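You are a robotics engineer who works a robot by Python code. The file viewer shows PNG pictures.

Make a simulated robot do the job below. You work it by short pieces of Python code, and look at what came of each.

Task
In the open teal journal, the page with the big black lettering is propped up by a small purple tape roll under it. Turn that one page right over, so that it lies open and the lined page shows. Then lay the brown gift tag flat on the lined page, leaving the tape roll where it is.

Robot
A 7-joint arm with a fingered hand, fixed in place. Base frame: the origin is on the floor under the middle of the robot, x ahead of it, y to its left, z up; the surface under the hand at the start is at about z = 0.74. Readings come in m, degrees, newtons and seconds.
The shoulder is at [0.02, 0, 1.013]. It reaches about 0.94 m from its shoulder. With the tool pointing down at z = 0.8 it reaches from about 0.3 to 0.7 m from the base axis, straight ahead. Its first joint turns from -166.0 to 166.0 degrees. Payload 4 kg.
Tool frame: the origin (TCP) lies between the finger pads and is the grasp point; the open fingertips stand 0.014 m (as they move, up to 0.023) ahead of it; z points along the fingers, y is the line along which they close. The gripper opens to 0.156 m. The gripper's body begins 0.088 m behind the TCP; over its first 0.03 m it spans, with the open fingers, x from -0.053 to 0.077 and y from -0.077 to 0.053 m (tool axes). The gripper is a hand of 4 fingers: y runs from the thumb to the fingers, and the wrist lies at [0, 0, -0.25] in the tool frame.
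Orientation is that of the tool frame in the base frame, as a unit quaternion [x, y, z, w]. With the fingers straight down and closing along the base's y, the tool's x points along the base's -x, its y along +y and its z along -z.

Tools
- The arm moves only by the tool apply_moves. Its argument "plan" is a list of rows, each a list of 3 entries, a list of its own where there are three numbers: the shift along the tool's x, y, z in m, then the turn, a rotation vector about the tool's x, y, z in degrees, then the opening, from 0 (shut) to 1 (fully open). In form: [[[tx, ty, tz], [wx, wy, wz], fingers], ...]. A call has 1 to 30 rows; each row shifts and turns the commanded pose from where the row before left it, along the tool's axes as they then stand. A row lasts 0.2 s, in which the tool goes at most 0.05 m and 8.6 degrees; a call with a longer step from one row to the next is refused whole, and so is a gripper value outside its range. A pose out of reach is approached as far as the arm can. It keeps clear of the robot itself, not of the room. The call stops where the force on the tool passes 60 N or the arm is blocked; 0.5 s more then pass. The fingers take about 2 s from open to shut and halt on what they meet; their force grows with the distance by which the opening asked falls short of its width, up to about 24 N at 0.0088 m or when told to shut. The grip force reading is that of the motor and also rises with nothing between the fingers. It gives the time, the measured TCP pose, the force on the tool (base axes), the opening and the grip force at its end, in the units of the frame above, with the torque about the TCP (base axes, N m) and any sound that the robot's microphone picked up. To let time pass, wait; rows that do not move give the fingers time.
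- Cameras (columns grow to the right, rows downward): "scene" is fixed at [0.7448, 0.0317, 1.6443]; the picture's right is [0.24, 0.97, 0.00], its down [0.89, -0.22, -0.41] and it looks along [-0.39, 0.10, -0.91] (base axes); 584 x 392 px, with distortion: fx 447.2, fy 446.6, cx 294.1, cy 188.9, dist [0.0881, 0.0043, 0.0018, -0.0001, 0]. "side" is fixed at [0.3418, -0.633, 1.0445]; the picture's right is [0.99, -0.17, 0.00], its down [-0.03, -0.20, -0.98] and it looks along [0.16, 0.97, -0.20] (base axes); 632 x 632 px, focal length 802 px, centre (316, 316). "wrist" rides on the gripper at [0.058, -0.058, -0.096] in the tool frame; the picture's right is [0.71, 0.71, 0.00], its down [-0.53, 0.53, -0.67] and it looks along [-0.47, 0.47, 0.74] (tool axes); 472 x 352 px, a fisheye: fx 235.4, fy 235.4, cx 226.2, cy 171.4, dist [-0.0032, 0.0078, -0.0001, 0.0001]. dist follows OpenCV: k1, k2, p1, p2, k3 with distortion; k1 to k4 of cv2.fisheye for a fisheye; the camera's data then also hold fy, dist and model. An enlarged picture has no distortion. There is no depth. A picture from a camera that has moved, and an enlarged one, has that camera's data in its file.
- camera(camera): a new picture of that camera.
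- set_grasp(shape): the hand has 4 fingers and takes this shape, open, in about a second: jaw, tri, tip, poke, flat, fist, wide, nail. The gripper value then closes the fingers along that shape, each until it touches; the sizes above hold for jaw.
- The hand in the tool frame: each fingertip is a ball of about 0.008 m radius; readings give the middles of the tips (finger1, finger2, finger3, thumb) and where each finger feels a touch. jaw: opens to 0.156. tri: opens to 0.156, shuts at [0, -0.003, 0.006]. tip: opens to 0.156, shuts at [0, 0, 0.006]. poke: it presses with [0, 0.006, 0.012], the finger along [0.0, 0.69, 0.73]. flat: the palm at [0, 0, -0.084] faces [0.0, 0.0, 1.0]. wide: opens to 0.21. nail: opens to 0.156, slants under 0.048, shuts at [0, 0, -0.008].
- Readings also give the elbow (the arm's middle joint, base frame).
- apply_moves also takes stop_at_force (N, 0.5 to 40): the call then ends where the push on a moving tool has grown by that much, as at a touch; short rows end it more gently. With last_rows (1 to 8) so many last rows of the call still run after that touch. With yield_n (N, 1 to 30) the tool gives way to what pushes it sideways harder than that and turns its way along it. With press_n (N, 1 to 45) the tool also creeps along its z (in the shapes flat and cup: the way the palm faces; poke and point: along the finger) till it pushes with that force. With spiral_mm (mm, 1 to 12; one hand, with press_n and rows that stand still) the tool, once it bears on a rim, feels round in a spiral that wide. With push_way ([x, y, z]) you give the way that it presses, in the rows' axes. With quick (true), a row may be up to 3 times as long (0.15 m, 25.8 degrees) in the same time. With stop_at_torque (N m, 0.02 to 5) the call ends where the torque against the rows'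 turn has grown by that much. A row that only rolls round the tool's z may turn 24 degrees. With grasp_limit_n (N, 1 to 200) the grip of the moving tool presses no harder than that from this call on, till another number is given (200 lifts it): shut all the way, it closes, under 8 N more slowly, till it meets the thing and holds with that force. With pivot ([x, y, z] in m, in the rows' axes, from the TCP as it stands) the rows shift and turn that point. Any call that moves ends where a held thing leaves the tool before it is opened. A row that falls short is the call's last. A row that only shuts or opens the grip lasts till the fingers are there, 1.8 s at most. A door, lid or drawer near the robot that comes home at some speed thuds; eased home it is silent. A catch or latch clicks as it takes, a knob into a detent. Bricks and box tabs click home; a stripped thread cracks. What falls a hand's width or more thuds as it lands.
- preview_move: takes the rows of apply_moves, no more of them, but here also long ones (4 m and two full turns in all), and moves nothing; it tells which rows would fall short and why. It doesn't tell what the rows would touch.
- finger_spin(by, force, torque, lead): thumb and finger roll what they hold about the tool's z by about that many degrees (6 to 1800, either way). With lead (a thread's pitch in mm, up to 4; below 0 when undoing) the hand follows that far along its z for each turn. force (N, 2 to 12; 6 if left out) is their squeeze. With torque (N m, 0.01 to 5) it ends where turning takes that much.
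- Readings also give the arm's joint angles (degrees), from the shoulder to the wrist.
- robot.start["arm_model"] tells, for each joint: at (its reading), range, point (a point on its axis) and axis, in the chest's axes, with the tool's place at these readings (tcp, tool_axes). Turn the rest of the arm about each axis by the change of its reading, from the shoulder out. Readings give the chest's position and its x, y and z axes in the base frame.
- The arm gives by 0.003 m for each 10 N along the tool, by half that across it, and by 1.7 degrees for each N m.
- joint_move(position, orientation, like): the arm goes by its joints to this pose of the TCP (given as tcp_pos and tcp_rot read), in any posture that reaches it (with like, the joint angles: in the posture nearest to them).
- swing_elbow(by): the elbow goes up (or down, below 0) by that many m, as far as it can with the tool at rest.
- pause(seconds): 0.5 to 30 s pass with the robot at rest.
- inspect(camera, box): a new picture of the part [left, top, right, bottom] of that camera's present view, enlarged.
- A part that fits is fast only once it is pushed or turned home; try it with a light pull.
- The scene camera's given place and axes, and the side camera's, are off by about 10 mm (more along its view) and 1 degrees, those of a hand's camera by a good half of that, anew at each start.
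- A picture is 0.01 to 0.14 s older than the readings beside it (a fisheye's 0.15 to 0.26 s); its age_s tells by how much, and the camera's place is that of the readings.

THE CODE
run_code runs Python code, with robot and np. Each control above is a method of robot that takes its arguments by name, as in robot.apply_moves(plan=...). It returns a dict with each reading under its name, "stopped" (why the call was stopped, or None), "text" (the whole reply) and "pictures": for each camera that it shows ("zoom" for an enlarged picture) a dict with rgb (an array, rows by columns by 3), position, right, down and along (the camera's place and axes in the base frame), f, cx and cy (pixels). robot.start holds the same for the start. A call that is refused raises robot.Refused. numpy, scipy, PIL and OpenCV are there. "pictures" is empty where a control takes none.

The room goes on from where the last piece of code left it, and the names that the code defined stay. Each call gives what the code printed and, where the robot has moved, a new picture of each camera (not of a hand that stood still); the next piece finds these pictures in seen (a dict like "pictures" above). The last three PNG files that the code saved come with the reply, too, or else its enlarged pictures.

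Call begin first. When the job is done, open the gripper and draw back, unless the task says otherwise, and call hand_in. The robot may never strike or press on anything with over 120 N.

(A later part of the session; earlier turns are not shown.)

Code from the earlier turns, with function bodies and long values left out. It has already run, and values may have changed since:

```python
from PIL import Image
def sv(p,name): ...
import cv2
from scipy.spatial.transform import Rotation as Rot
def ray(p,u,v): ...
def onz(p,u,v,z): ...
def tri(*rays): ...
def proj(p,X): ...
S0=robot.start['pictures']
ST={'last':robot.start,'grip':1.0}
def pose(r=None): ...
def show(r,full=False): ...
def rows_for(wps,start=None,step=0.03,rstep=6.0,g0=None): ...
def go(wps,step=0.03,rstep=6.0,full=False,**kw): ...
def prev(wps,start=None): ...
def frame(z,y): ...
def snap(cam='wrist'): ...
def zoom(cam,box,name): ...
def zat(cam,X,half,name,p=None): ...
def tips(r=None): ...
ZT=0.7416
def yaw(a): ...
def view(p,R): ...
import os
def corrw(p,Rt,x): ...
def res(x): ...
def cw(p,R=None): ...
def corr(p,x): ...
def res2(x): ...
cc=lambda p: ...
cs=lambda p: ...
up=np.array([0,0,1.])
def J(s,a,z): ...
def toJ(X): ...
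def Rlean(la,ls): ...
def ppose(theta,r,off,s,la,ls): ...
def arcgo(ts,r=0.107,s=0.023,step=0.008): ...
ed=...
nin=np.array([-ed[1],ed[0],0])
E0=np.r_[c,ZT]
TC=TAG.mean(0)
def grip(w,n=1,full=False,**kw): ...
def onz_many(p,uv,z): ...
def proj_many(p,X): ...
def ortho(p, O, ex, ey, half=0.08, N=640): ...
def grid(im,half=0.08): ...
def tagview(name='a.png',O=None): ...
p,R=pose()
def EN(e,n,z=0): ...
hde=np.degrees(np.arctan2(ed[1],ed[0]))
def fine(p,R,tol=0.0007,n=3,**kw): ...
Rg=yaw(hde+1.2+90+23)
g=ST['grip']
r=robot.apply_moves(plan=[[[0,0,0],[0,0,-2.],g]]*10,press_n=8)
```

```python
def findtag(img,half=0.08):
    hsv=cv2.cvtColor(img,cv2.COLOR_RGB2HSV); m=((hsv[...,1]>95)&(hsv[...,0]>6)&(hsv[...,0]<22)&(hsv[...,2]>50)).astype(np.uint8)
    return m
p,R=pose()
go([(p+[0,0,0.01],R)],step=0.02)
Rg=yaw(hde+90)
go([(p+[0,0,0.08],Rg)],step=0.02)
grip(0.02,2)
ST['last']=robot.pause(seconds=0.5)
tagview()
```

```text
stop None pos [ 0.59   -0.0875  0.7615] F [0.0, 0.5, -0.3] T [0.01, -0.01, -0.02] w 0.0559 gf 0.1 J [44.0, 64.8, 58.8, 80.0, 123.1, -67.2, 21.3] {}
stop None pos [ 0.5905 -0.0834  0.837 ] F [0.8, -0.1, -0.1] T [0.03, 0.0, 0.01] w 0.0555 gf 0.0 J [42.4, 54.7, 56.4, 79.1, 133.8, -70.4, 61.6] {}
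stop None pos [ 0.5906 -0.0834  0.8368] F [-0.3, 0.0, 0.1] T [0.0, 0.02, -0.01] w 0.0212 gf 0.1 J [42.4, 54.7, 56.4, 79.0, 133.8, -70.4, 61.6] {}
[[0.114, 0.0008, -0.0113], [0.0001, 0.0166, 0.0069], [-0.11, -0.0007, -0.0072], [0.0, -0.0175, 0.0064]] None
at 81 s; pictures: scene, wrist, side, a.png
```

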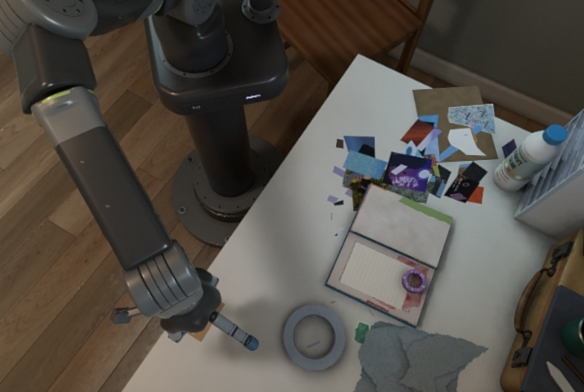

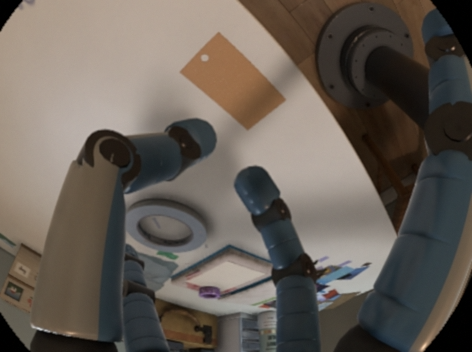

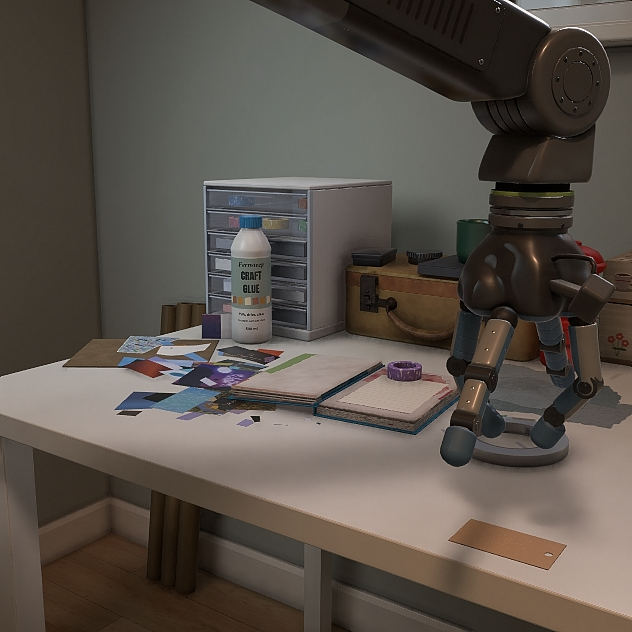

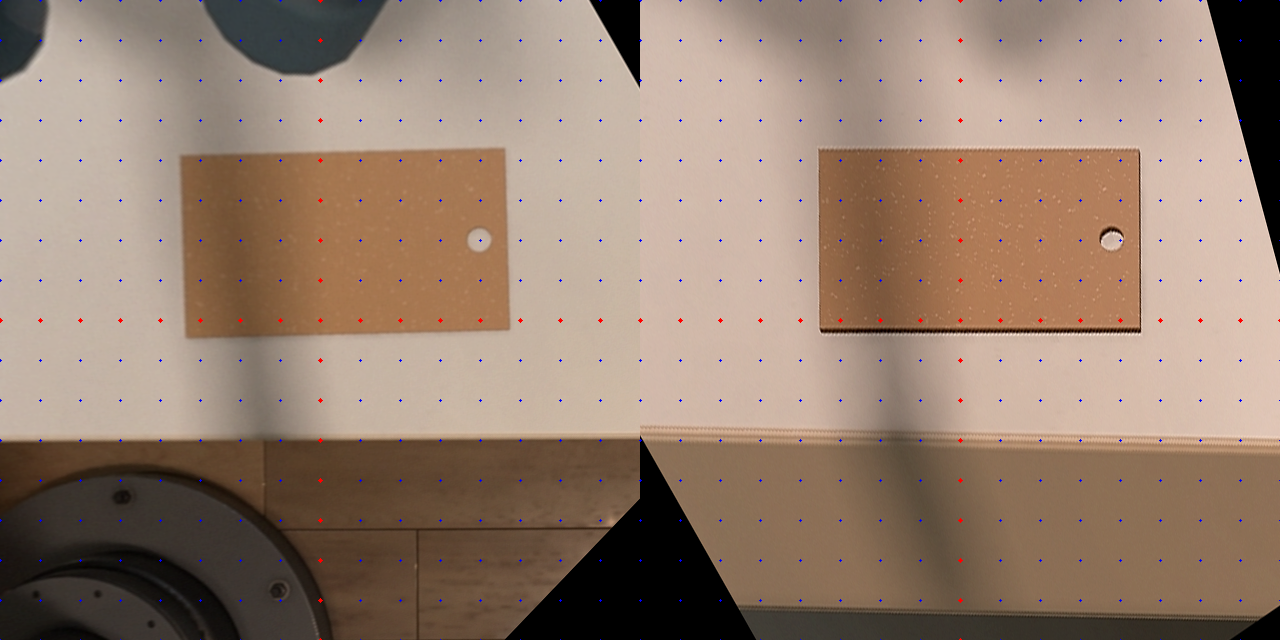

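```python
def toE(X): X=np.asarray(X)-E0; return np.array([X@ed,X@nin,X@up]).T
def touch(maxd=0.008,f=2.0):
    g=ST['grip']; p,R=pose(); d=R.inv().apply([0,0,-0.002]).tolist()
    r=robot.apply_moves(plan=[[d,[0,0,0],g]]*int(round(maxd/0.002)),stop_at_force=f); show(r); return r
def drag(v,n,press,rot=0,pre=3):
    g=ST['grip']; p,R=pose(); d=R.inv().apply(np.array(v)/n).tolist()
    r=robot.apply_moves(plan=[[[0,0,0],[0,0,0],g]]*pre+[[d,[0,0,rot/n],g]]*n,press_n=press,push_way=R.inv().apply([0,0,-1.]).tolist()); show(r); return r
go([(EN(0.0055,0.05,0.04),Rg),(EN(0.0055,0.05,0.020),Rg)],step=0.015)
touch()
p0=pose()[0]; print(toE(tips()))
drag(-0.025*ed,5,2.5)
print(toE(pose()[0])-toE(p0))
p,R=pose()
go([(p+[0,0,0.01],R),(p+[0,0,0.08],R)],step=0.02)
ST['last']=robot.pause(seconds=0.5)
tagview()
```

```text
stop None pos [ 0.583  -0.0898  0.7615] F [0.0, 0.3, 0.1] T [-0.02, 0.02, 0.0] w 0.0204 gf 0.1 J [41.9, 60.0, 52.0, 81.8, 130.0, -62.8, 63.1] {}
stop stopped in row 4: the force on the tool changed by as much as was asked; the commanded pose now lies on the row's line, as far along as the tool got pos [ 0.5859 -0.0911  0.7557] F [-0.4, -0.8, 0.3] T [0.0, -0.02, -0.02] w 0.0204 gf 0.1 J [41.6, 60.5, 51.6, 81.4, 129.7, -62.4, 63.1] {'touch': [None, None, None, [0.0007, -0.0184, 0.0156]]}
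[[ 0.0062 -0.0647  0.0253]
 [-0.0101  0.0493  0.0082]
 [ 0.0079  0.1593  0.0214]
 [ 0.0246  0.0493  0.0077]]
stop None pos [ 0.5677 -0.0732  0.7562] F [0.4, -0.1, 3.0] T [-0.05, -0.04, -0.04] w 0.0205 gf 0.2 J [42.2, 58.2, 51.9, 86.8, 129.8, -60.6, 66.2] {'touch': [None, [0.0009, 0.0158, 0.0151], None, [0.0007, -0.0179, 0.0143]]}
[-0.0255  0.0003  0.0005]
stop None pos [ 0.5672 -0.0715  0.8357] F [-0.1, 0.4, -0.1] T [0.0, -0.02, -0.02] w 0.0198 gf 0.1 J [44.5, 51.5, 56.7, 85.6, 135.1, -67.9, 63.7] {}
at 88 s; pictures: scene, wrist, side, a.png
```

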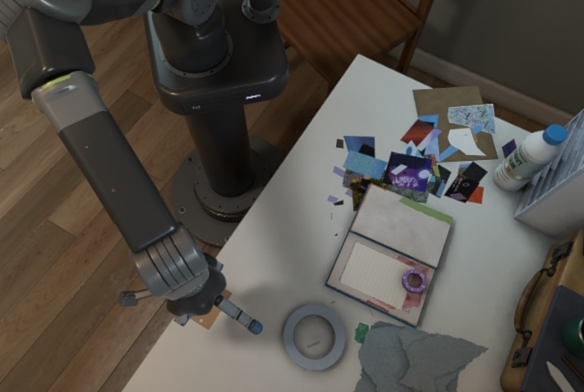

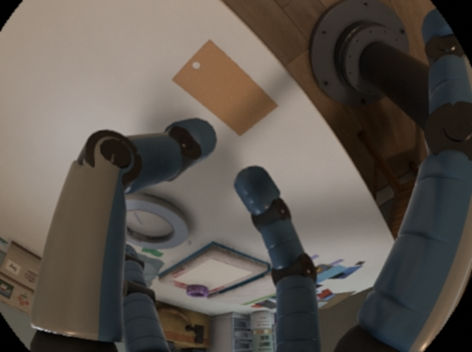

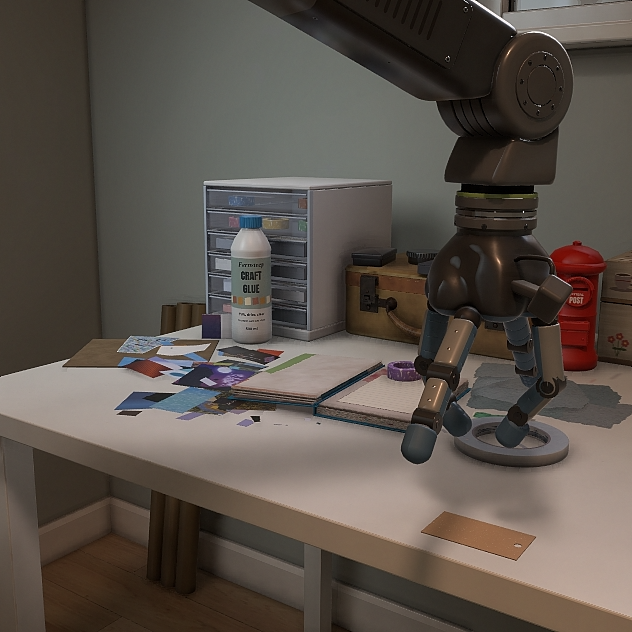

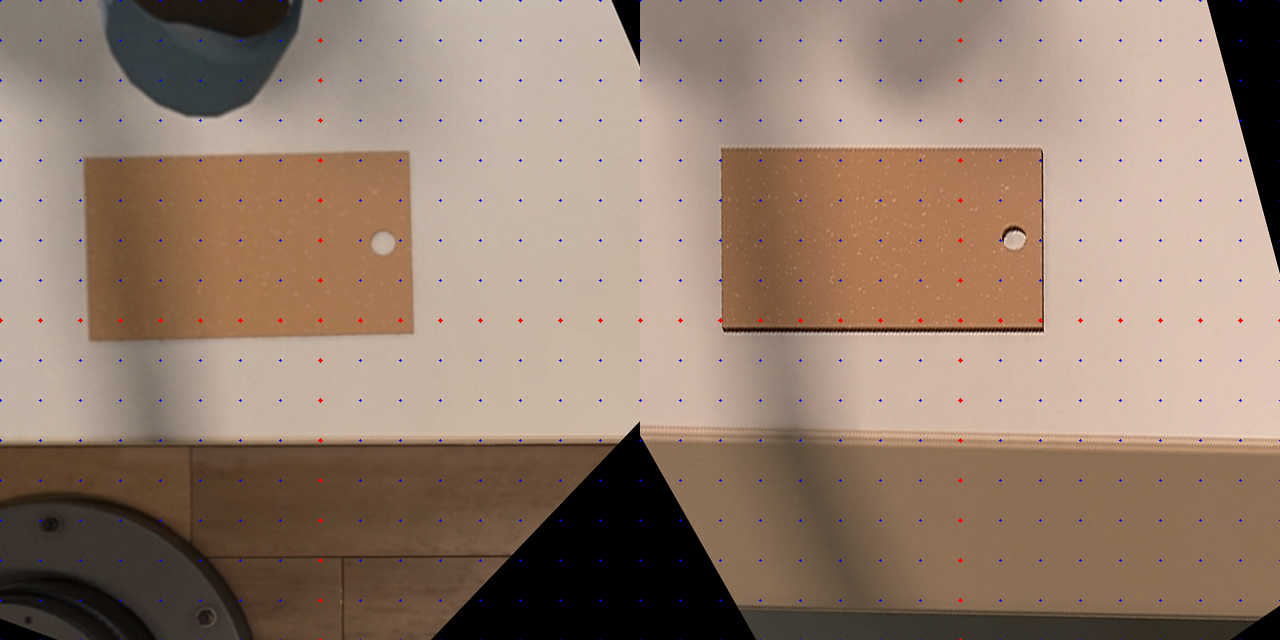

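```python
print('ring',toE(onz(cc(S0['scene']),314,337,ZT+0.012)))
grip(0.04,2)
go([(EN(-0.0205,0.0495,0.04),Rg),(EN(-0.0205,0.0495,0.020),Rg)],step=0.015)
fine(EN(-0.0205,0.0495,0.019),Rg,tol=0.0015,n=1)
touch()
print(toE(tips()))
def curve(rho,deg,n,press,sgn=-1):
    g=ST['grip']; da=np.radians(deg/n); L=2*rho*np.sin(abs(da)/2)
    d=Rot.from_rotvec([0,0,-da/2]).apply([0,sgn*L,0]).tolist()
    r=robot.apply_moves(plan=[[[0,0,0],[0,0,0],g]]*3+[[d,[0,0,-deg/n],g]]*n,press_n=press); show(r); return r
curve(0.065,40,9,3.5)
print(toE(tips()))
zz=zat('side',pose()[0],90,'a.png')
```

```text
ring [-0.0681  0.2532  0.012 ]
stop None pos [ 0.5671 -0.0714  0.8354] F [-0.5, 0.2, 0.7] T [0.02, 0.0, 0.03] w 0.0398 gf 0.0 J [44.4, 51.5, 56.7, 85.6, 135.1, -67.9, 63.7] {}
[[0.114, 0.0008, -0.0113], [-0.0001, 0.0276, 0.0061], [-0.11, -0.0007, -0.0072], [0.0003, -0.0276, 0.0062]] None
stop None pos [ 0.5694 -0.0736  0.7596] F [0.2, 0.1, 0.3] T [0.01, 0.02, 0.02] w 0.04 gf 0.0 J [42.1, 57.4, 51.6, 86.8, 130.6, -60.4, 65.9] {}
stop None pos [ 0.5634 -0.0714  0.761 ] F [0.3, -0.2, 0.3] T [-0.03, -0.01, -0.04] w 0.04 gf 0.1 J [42.5, 56.7, 51.7, 88.1, 130.6, -60.0, 66.3] {}
stop stopped in row 4: the force on the tool changed by as much as was asked; the commanded pose now lies on the row's line, as far along as the tool got pos [ 0.5628 -0.0717  0.758 ] F [0.5, 0.5, 0.5] T [-0.02, -0.03, 0.03] w 0.0409 gf 0.0 J [42.4, 57.1, 51.4, 88.4, 130.3, -59.4, 66.5] {'touch': [None, None, None, [0.0005, -0.03, 0.0153]]}
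[[-0.0239 -0.0666  0.0278]
 [-0.0506  0.0475  0.0102]
 [-0.0222  0.1574  0.0235]
 [ 0.0046  0.047   0.0103]]
stop None pos [ 0.6041 -0.0905  0.7548] F [-0.7, 0.4, 2.3] T [0.0, 0.04, 0.02] w 0.0402 gf 0.0 J [41.2, 65.3, 55.9, 76.1, 124.9, -66.7, 24.1] {'touch': [None, [-0.0004, 0.0269, 0.0155], None, None]}
[[ 0.0918 -0.026   0.0247]
 [-0.001   0.0445  0.0074]
 [-0.0497  0.1476  0.0203]
 [ 0.0413  0.0797  0.007 ]]
at 96 s; pictures: scene, wrist, side, a.png
```

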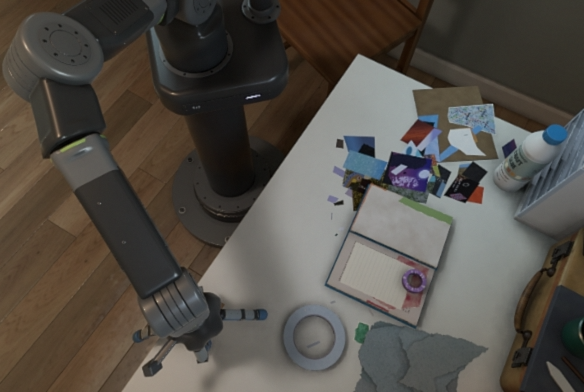

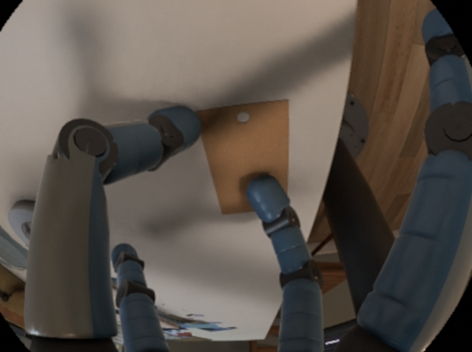

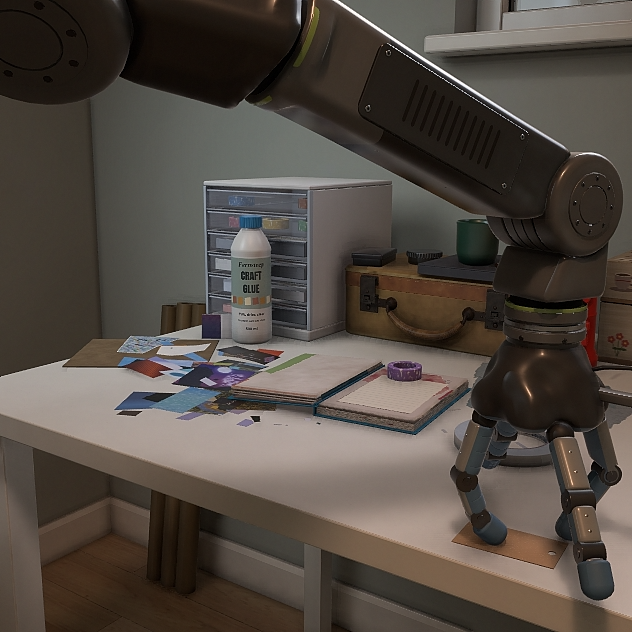

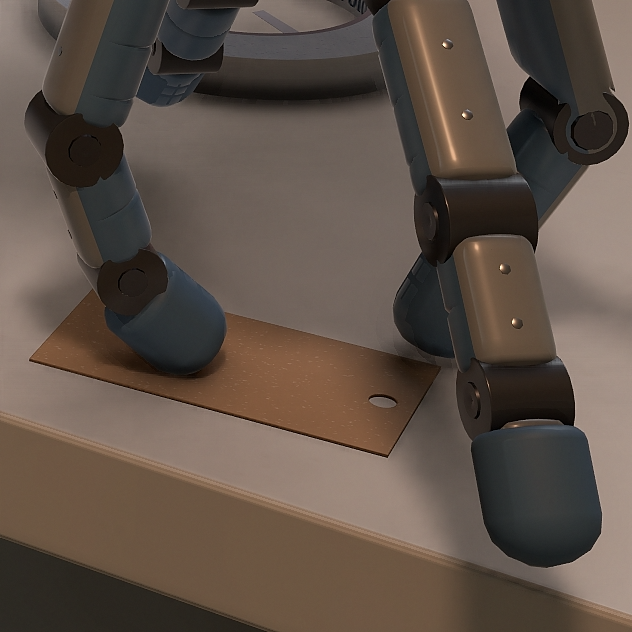

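```python
p,R=pose()
go([(p+[0,0,0.01],R)],step=0.02)
Rn=yaw(hde)   # tool y = inward normal
go([(p+[0,0,0.08],R),(EN(0.02,0.04,0.10),Rn)],step=0.02)
r=robot.set_grasp(shape='poke'); ST['grip']=0.0; show(r)
ST['last']=robot.pause(seconds=0.5)
tagview()
```

```text
stop None pos [ 0.6027 -0.0913  0.7644] F [-0.8, -0.3, -1.3] T [-0.05, 0.0, 0.0] w 0.0411 gf 0.0 J [41.6, 64.4, 56.4, 76.5, 125.3, -67.1, 24.0] {}
stop None pos [ 0.5894 -0.1045  0.8431] F [-0.5, 0.5, -0.9] T [-0.03, -0.03, 0.0] w 0.0413 gf 0.1 J [37.3, 48.5, 42.8, 77.7, 146.4, -66.7, 142.5] {}
stop None pos [ 0.5893 -0.1048  0.8431] F [0.1, -0.2, -0.3] T [-0.03, 0.0, 0.0] w 0.0 gf 0.0 J [37.3, 48.5, 42.8, 77.7, 146.4, -66.7, 142.3] {}
at 105 s; pictures: scene, wrist, side, a.png
```

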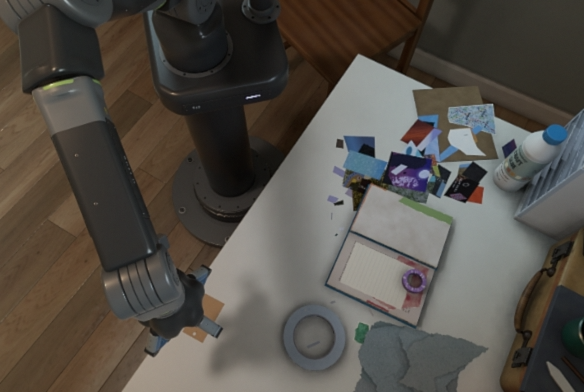

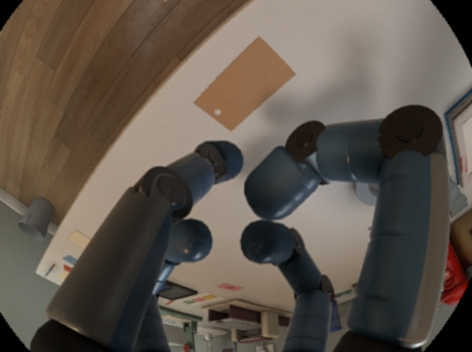

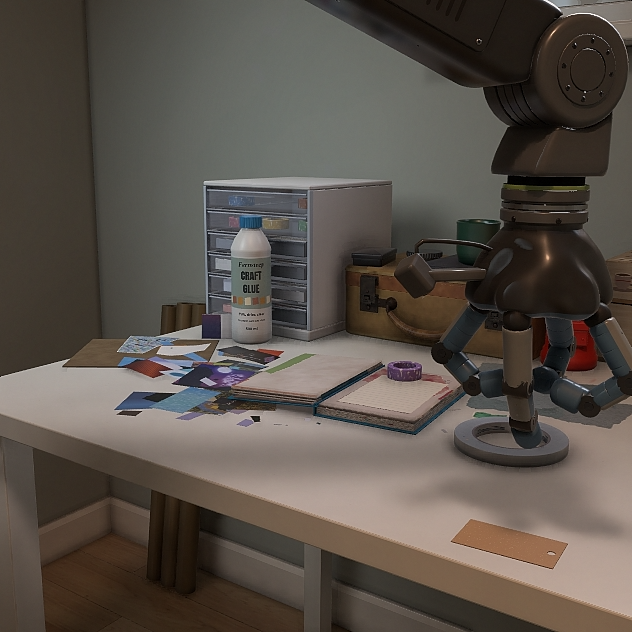

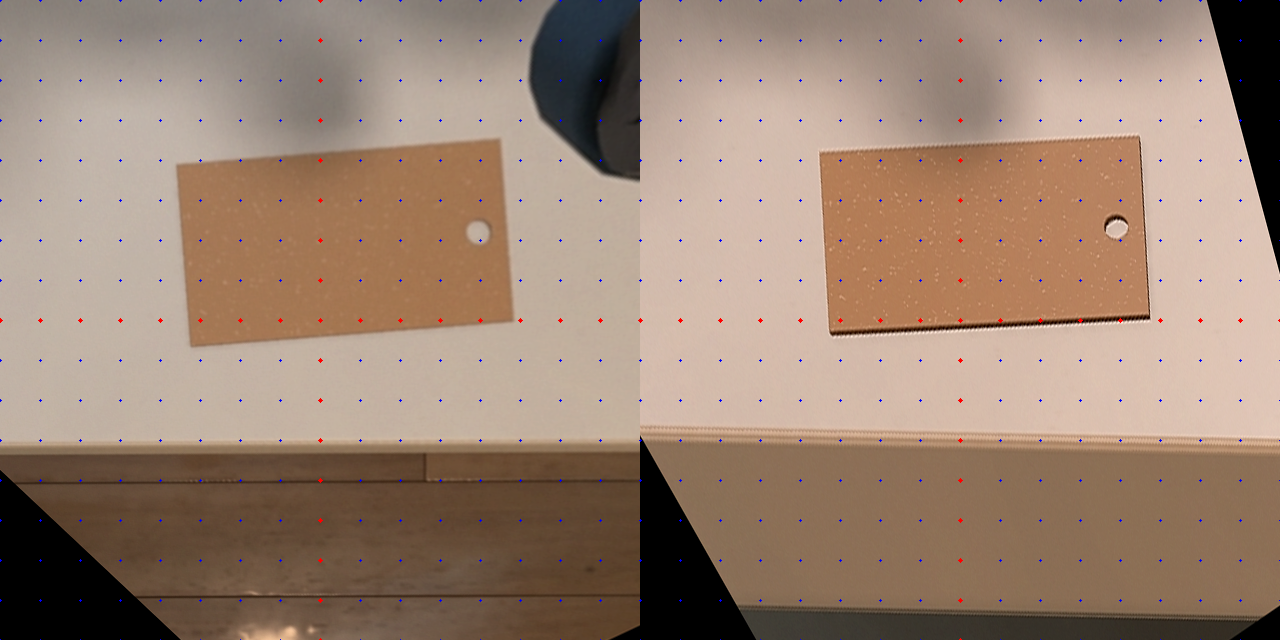

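```python
go([(EN(0.035,0.017,0.05),Rn),(EN(0.035,0.017,0.020),Rn)],step=0.015)
fine(EN(0.035,0.017,0.019),Rn,tol=0.0015,n=1)
touch()
print(toE(tips()[3]))
drag(0.035*nin-0.003*ed,10,2.0)
print(toE(tips()[3]))
zz=zat('side',pose()[0],90,'b.png')
tagview(O=EN(0,0.03,0.001))
```

```text
stop None pos [ 0.5852 -0.1344  0.7592] F [-0.1, -0.5, -0.3] T [0.03, 0.0, -0.02] w 0.0 gf 0.0 J [37.9, 55.4, 38.5, 78.9, 143.0, -58.5, 141.7] {}
stop None pos [ 0.5835 -0.1347  0.761 ] F [1.6, 0.3, -0.4] T [-0.03, -0.02, 0.01] w 0.0 gf 0.0 J [38.2, 54.9, 38.6, 79.5, 143.1, -58.4, 141.8] {}
stop stopped in row 4: the force on the tool changed by as much as was asked; the commanded pose now lies on the row's line, as far along as the tool got pos [ 0.5823 -0.134   0.7548] F [0.8, 0.2, 0.1] T [-0.01, -0.03, 0.01] w 0.0 gf 0.0 J [38.2, 55.3, 38.4, 79.9, 142.9, -57.7, 141.9] {'touch': [None, None, None, [0.0001, 0.0012, 0.0151]]}
[0.0331 0.0163 0.0067]
stop None pos [ 0.6035 -0.1073  0.7549] F [-1.1, 0.5, 3.5] T [-0.01, -0.04, 0.02] w 0.0 gf 0.1 J [33.6, 57.7, 38.1, 74.9, 142.8, -59.9, 143.8] {'touch': [None, None, None, [-0.0001, 0.0004, 0.0147]]}
[0.0299 0.0502 0.0068]
at 112 s; pictures: scene, wrist, side, b.png, a.png
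```

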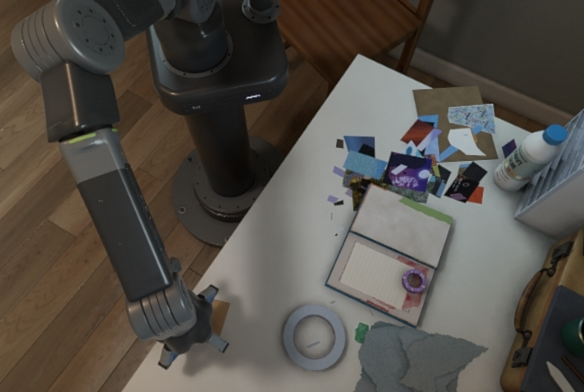

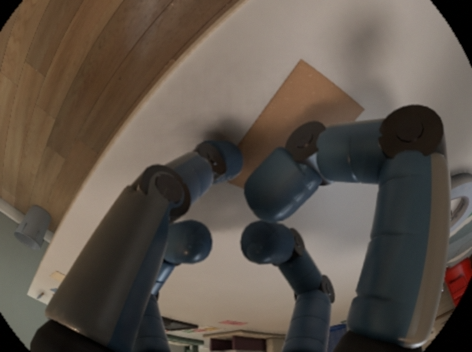

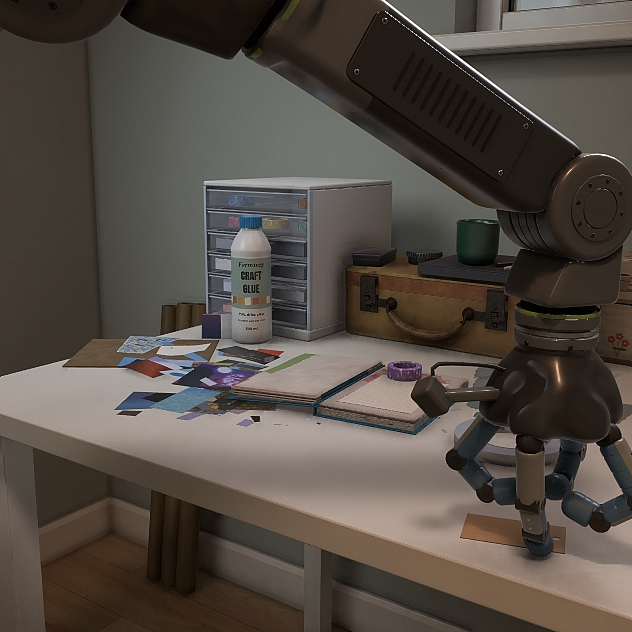

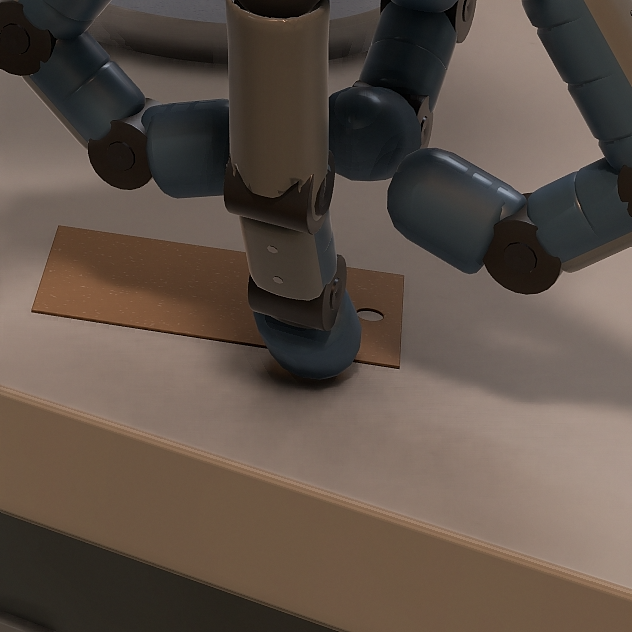

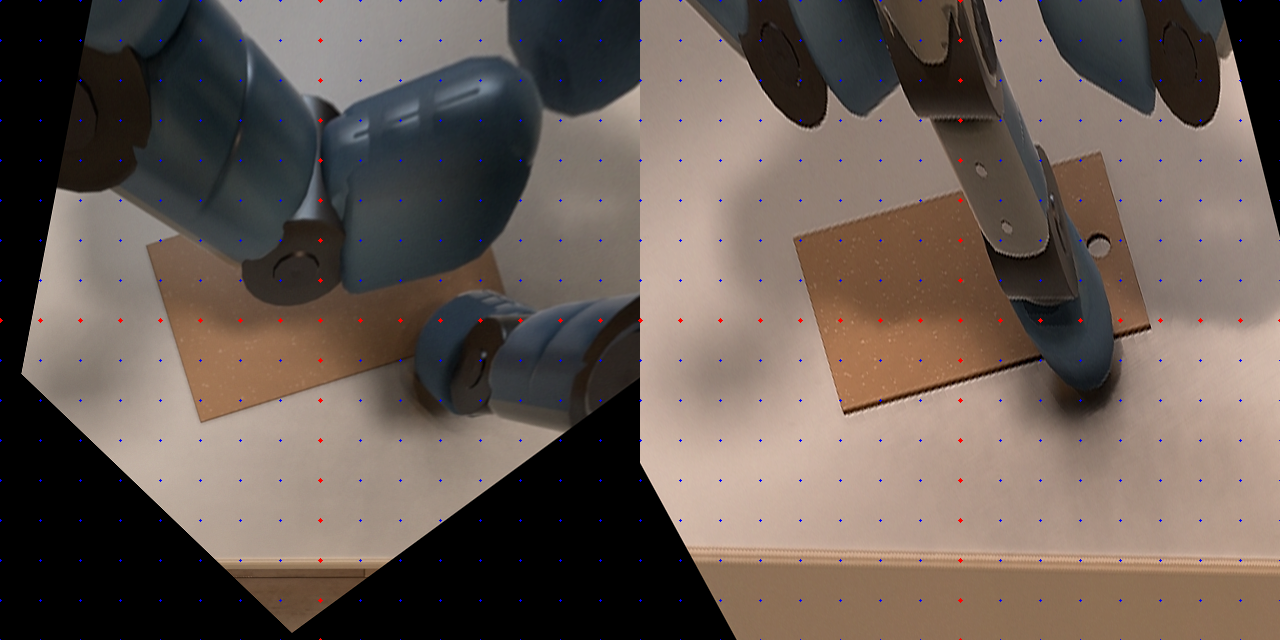

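```python
p,R=pose()
go([(p-0.004*nin+[0,0,0.008],R)],step=0.02)
Rg=yaw(hde+54.2)
go([(p+[0,0,0.06],R),(EN(0.003,0.069,0.08),Rg)],step=0.02)
r=robot.set_grasp(shape='tip'); ST['grip']=1.0; show(r)
grip(0.064,3)
go([(EN(0.003,0.069,0.04),Rg),(EN(0.003,0.069,0.021),Rg)],step=0.01)
fine(EN(0.003,0.069,0.019),Rg,tol=0.0015,n=2)
touch()
print(toE(tips()))
tagview(O=EN(0,0.03,0.001))
```

```text
stop None pos [ 0.6025 -0.1107  0.7619] F [-0.8, -0.6, -0.5] T [0.01, 0.0, -0.02] w 0.0 gf 0.0 J [34.2, 56.8, 38.4, 75.4, 143.1, -60.1, 143.5] {}
stop None pos [ 0.5944 -0.0749  0.821 ] F [0.0, -0.6, 0.0] T [0.0, -0.01, 0.0] w 0.0 gf 0.0 J [38.1, 53.9, 50.2, 77.9, 138.0, -67.7, 96.0] {}
stop None pos [ 0.5942 -0.0746  0.8207] F [-0.4, -0.1, 0.8] T [0.03, -0.02, -0.03] w 0.1528 gf 0.0 J [38.1, 53.9, 50.2, 78.0, 138.0, -67.6, 96.2] {}
stop None pos [ 0.5942 -0.0746  0.8207] F [-0.3, 0.2, -0.7] T [0.01, 0.04, -0.05] w 0.0628 gf 0.1 J [38.1, 53.9, 50.2, 78.0, 138.0, -67.6, 96.2] {}
[[0.1144, -0.0003, -0.0113], [0.0001, 0.0384, 0.0058], [-0.1148, 0.0009, -0.0109], [-0.0004, -0.0403, 0.007]] None
stop None pos [ 0.5986 -0.0749  0.7613] F [-0.1, 0.0, -0.7] T [0.02, 0.03, -0.01] w 0.0629 gf 0.1 J [36.3, 59.2, 47.0, 77.9, 135.1, -62.4, 96.8] {}
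stop None pos [ 0.5966 -0.0739  0.7616] F [-0.4, 0.5, 1.0] T [0.0, 0.0, 0.0] w 0.0629 gf 0.1 J [36.3, 58.4, 46.7, 79.1, 134.6, -61.6, 97.8] {}
stop None pos [ 0.5961 -0.073   0.7605] F [-0.2, -0.7, 0.2] T [0.01, -0.02, 0.04] w 0.0629 gf 0.1 J [36.4, 58.9, 46.9, 78.6, 135.0, -62.0, 97.2] {}
stop stopped in row 4: the force on the tool changed by as much as was asked; the commanded pose now lies on the row's line, as far along as the tool got pos [ 0.5967 -0.0721  0.7553] F [-0.1, -0.1, 1.0] T [0.01, 0.03, 0.03] w 0.0633 gf 0.1 J [36.1, 59.4, 46.6, 78.5, 134.8, -61.5, 97.4] {'touch': [None, [-0.0015, 0.0389, 0.016], None, None]}
[[-0.0647 -0.0226  0.025 ]
 [-0.0307  0.0942  0.0085]
 [ 0.068   0.1643  0.0246]
 [ 0.0347  0.0474  0.0065]]
at 123 s; pictures: scene, wrist, side, a.png
```

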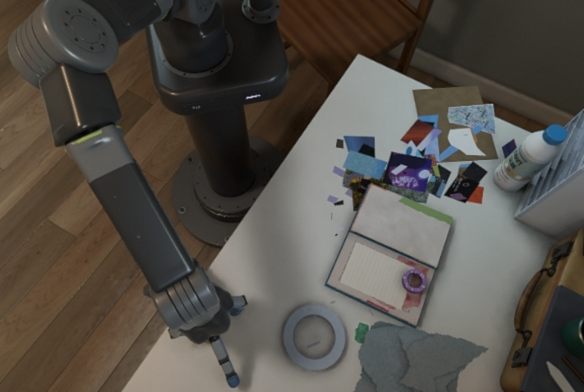

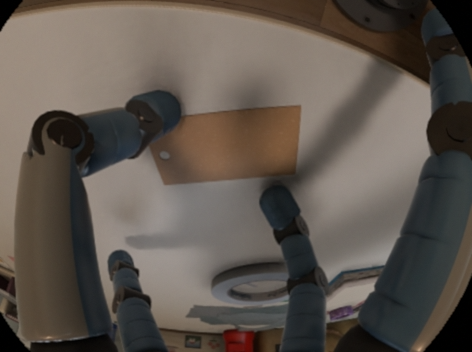

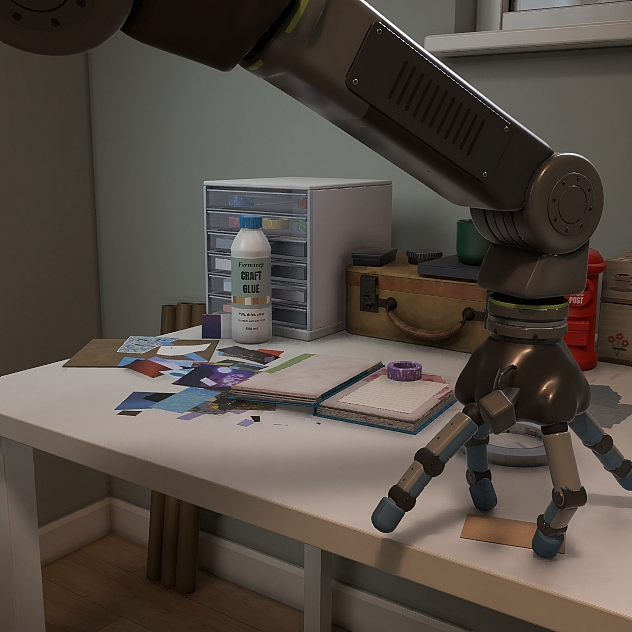

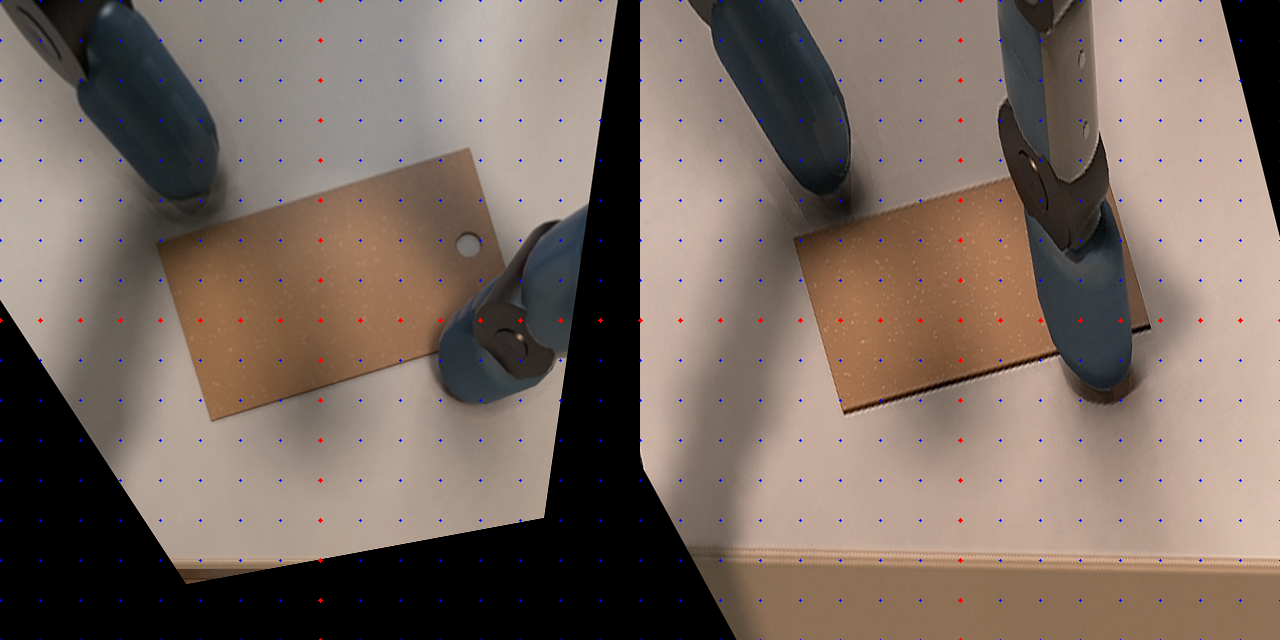

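```python
drag([0,0,0],10,3.0,rot=-40)
print(toE(tips()))
tagview(O=EN(0,0.03,0.001))
```

```text
stop None pos [ 0.5969 -0.0706  0.7553] F [-0.8, 0.7, 5.9] T [0.11, 0.14, 0.0] w 0.0637 gf 0.1 J [39.0, 62.5, 52.5, 78.3, 128.9, -64.1, 60.2] {'touch': [None, [0.0008, 0.0402, 0.0156], None, [0.0016, -0.0424, 0.0149]]}
[[ 0.0096 -0.0424  0.0246]
 [-0.0393  0.0691  0.0084]
 [-0.0084  0.1861  0.025 ]
 [ 0.041   0.0751  0.0066]]
at 127 s; pictures: scene, wrist, side, a.png
```

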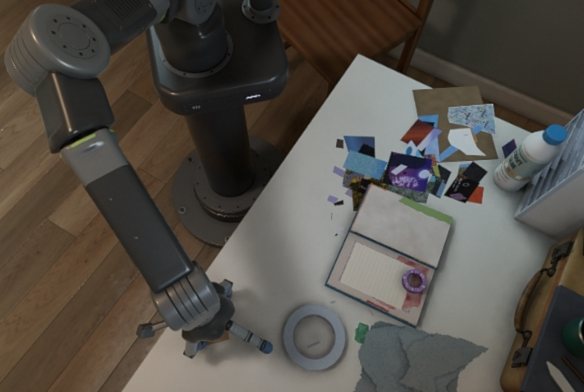

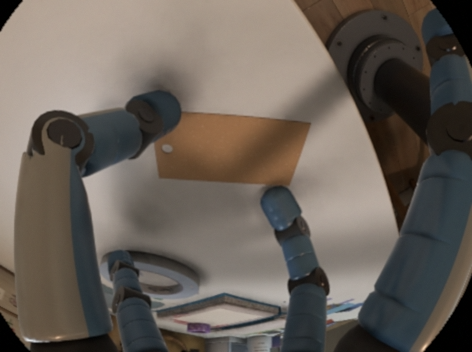

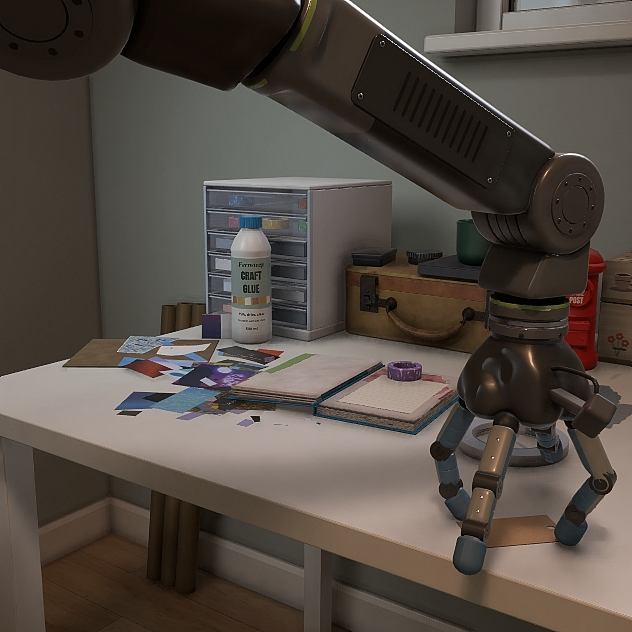

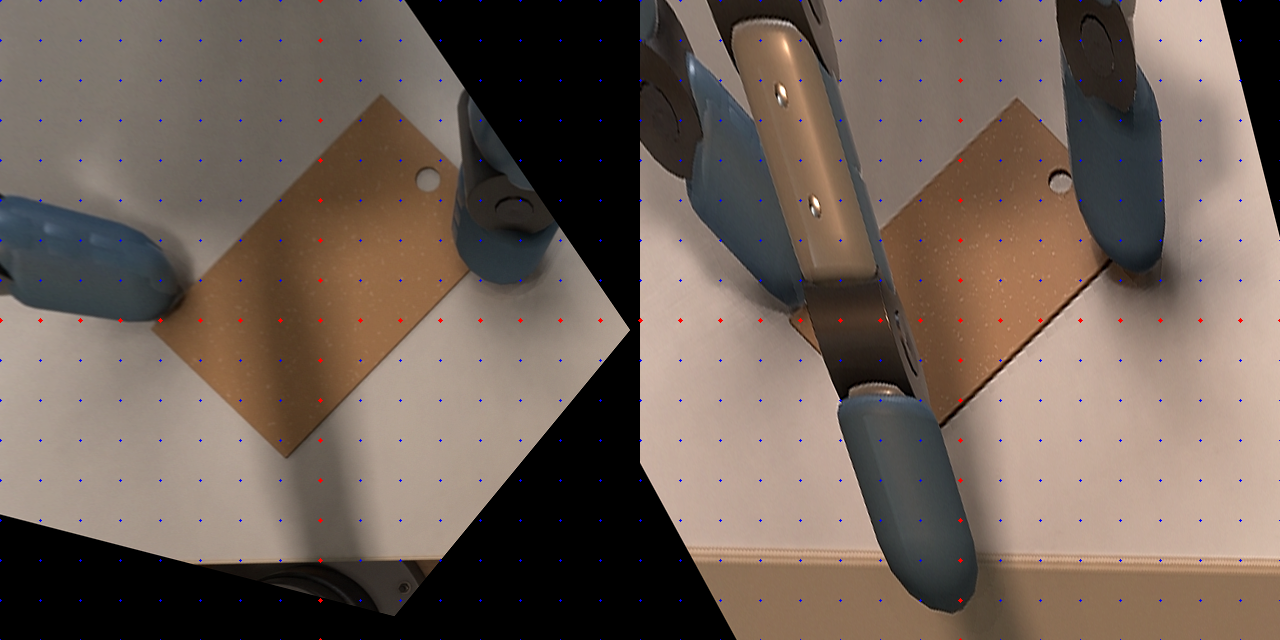

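```python
drag([0,0,0],11,3.0,rot=-45,pre=1)
p,R=pose()
Rg=yaw(hde+90)
go([(p+[0,0,0.008],Rot.from_euler('z',-3,degrees=True)*R),(p+[0,0,0.03],R),(EN(0.003,0.06,0.09),Rg)],step=0.02)
grip(0.006,3)
ST['last']=robot.pause(seconds=0.5)
tagview(O=EN(0,0.02,0.001))
```

```text
stop None pos [ 0.5968 -0.0722  0.7551] F [0.8, 1.4, 2.9] T [0.0, -0.01, -0.02] w 0.0651 gf 0.1 J [41.5, 65.9, 58.1, 78.3, 123.1, -67.4, 17.5] {'touch': [None, [0.0024, 0.0396, 0.0146], None, [0.0012, -0.0432, 0.0145]]}
stop None pos [ 0.5915 -0.0803  0.8304] F [0.7, -0.3, -0.8] T [-0.05, 0.0, 0.0] w 0.0648 gf 0.0 J [41.4, 54.6, 54.9, 79.0, 134.5, -69.6, 61.7] {}
stop None pos [ 0.5918 -0.0803  0.8305] F [-0.4, 0.4, 0.8] T [0.0, 0.02, -0.02] w 0.0057 gf 0.0 J [41.4, 54.6, 54.9, 78.9, 134.5, -69.6, 61.6] {}
[[0.1144, -0.0003, -0.0113], [-0.0006, 0.0106, 0.0063], [-0.1123, 0.0005, -0.0094], [0.0, -0.0097, 0.0062]] None
at 136 s; pictures: scene, wrist, side, a.png
```

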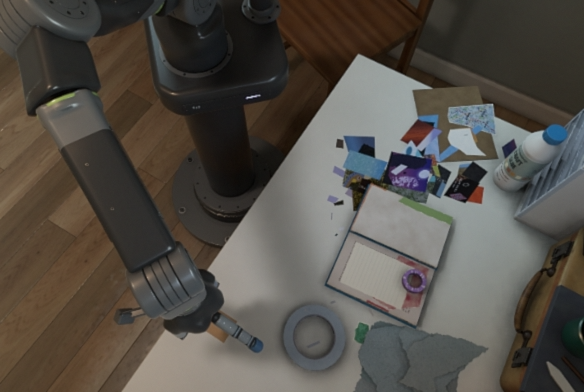

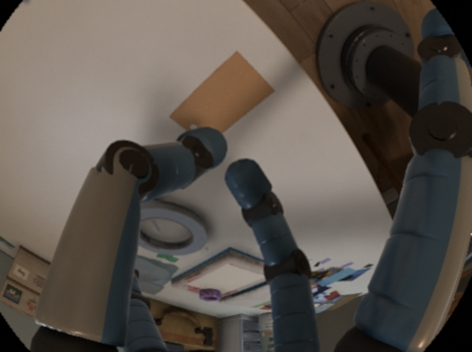

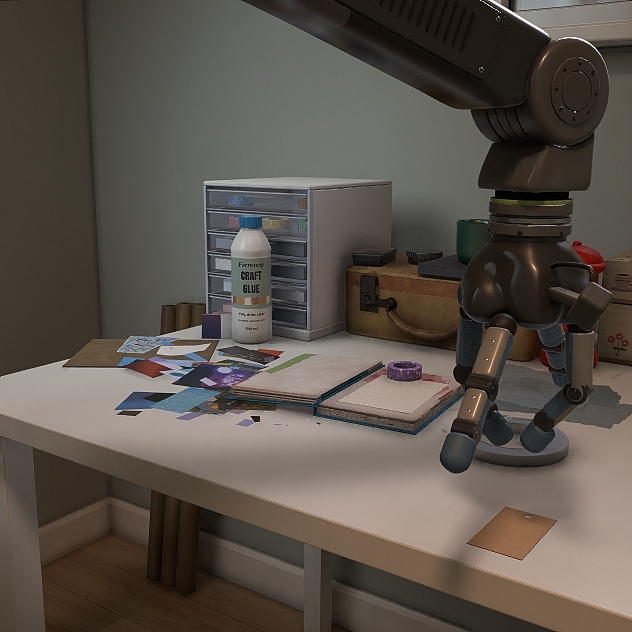

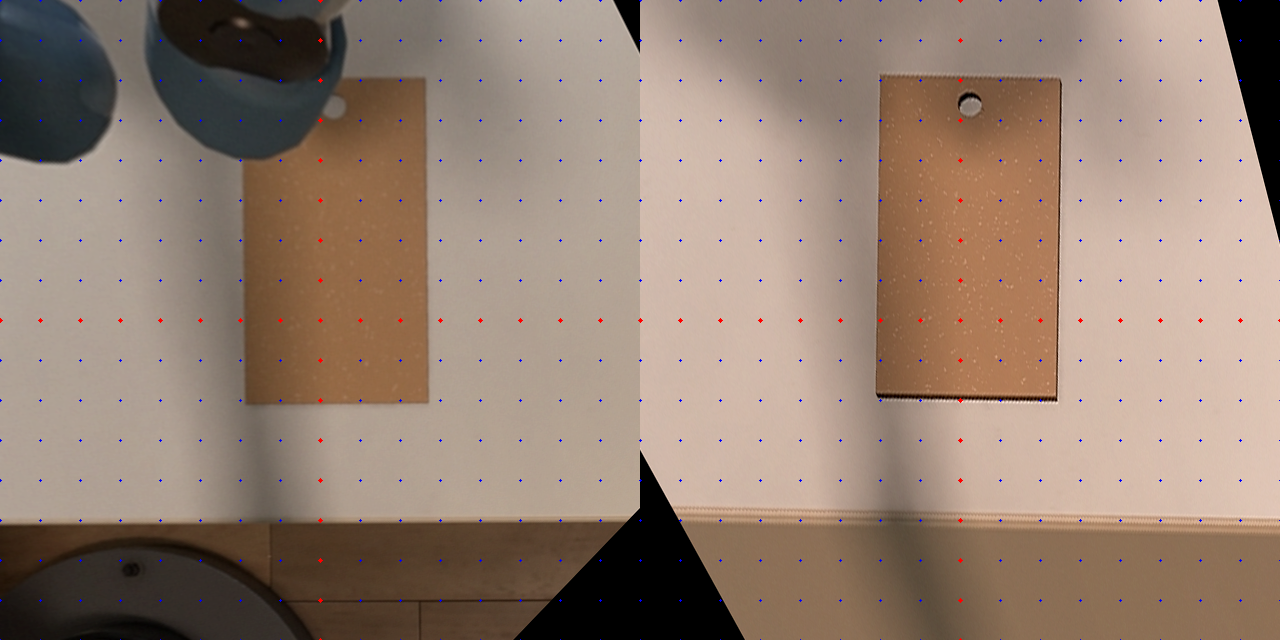

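```python
go([(EN(0.003,0.087,0.04),Rg),(EN(0.003,0.087,0.021),Rg)],step=0.01)
fine(EN(0.003,0.087,0.019),Rg,tol=0.002,n=1)
touch()
print(toE(tips()))
drag(-0.045*nin,10,2.5)
print(toE(tips()))
tagview(O=EN(0,-0.01,0.001))
```

```text
stop None pos [ 0.6068 -0.0623  0.7645] F [-0.8, 0.4, -0.5] T [-0.02, -0.01, -0.01] w 0.0057 gf 0.0 J [36.2, 61.6, 50.8, 76.1, 131.1, -64.8, 64.0] {}
stop None pos [ 0.6081 -0.0621  0.7613] F [-0.8, 0.8, 0.1] T [0.01, -0.01, 0.03] w 0.0057 gf 0.0 J [35.7, 62.2, 50.7, 75.4, 130.9, -64.9, 63.6] {}
stop stopped in row 4: the force on the tool changed by as much as was asked; the commanded pose now lies on the row's line, as far along as the tool got pos [ 0.6092 -0.0608  0.756 ] F [-0.6, -0.6, 0.5] T [-0.02, 0.0, 0.01] w 0.0058 gf 0.1 J [35.4, 62.8, 50.4, 75.1, 130.6, -64.6, 63.6] {}
[[ 0.0041 -0.0271  0.0258]
 [-0.0076  0.0878  0.0081]
 [ 0.0022  0.202   0.0253]
 [ 0.0127  0.0874  0.0082]]
stop None pos [ 0.5776 -0.0925  0.7558] F [1.7, -0.4, 2.8] T [-0.03, -0.02, -0.02] w 0.0056 gf 0.0 J [42.1, 59.1, 50.7, 83.3, 130.7, -61.3, 62.6] {'touch': [None, [0.0001, 0.0104, 0.015], None, [-0.0005, -0.0119, 0.0162]]}
[[ 0.0033 -0.0718  0.0256]
 [-0.0085  0.0431  0.0079]
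 [ 0.0014  0.1573  0.0251]
 [ 0.0118  0.0427  0.008 ]]
at 143 s; pictures: scene, wrist, side, a.png
```

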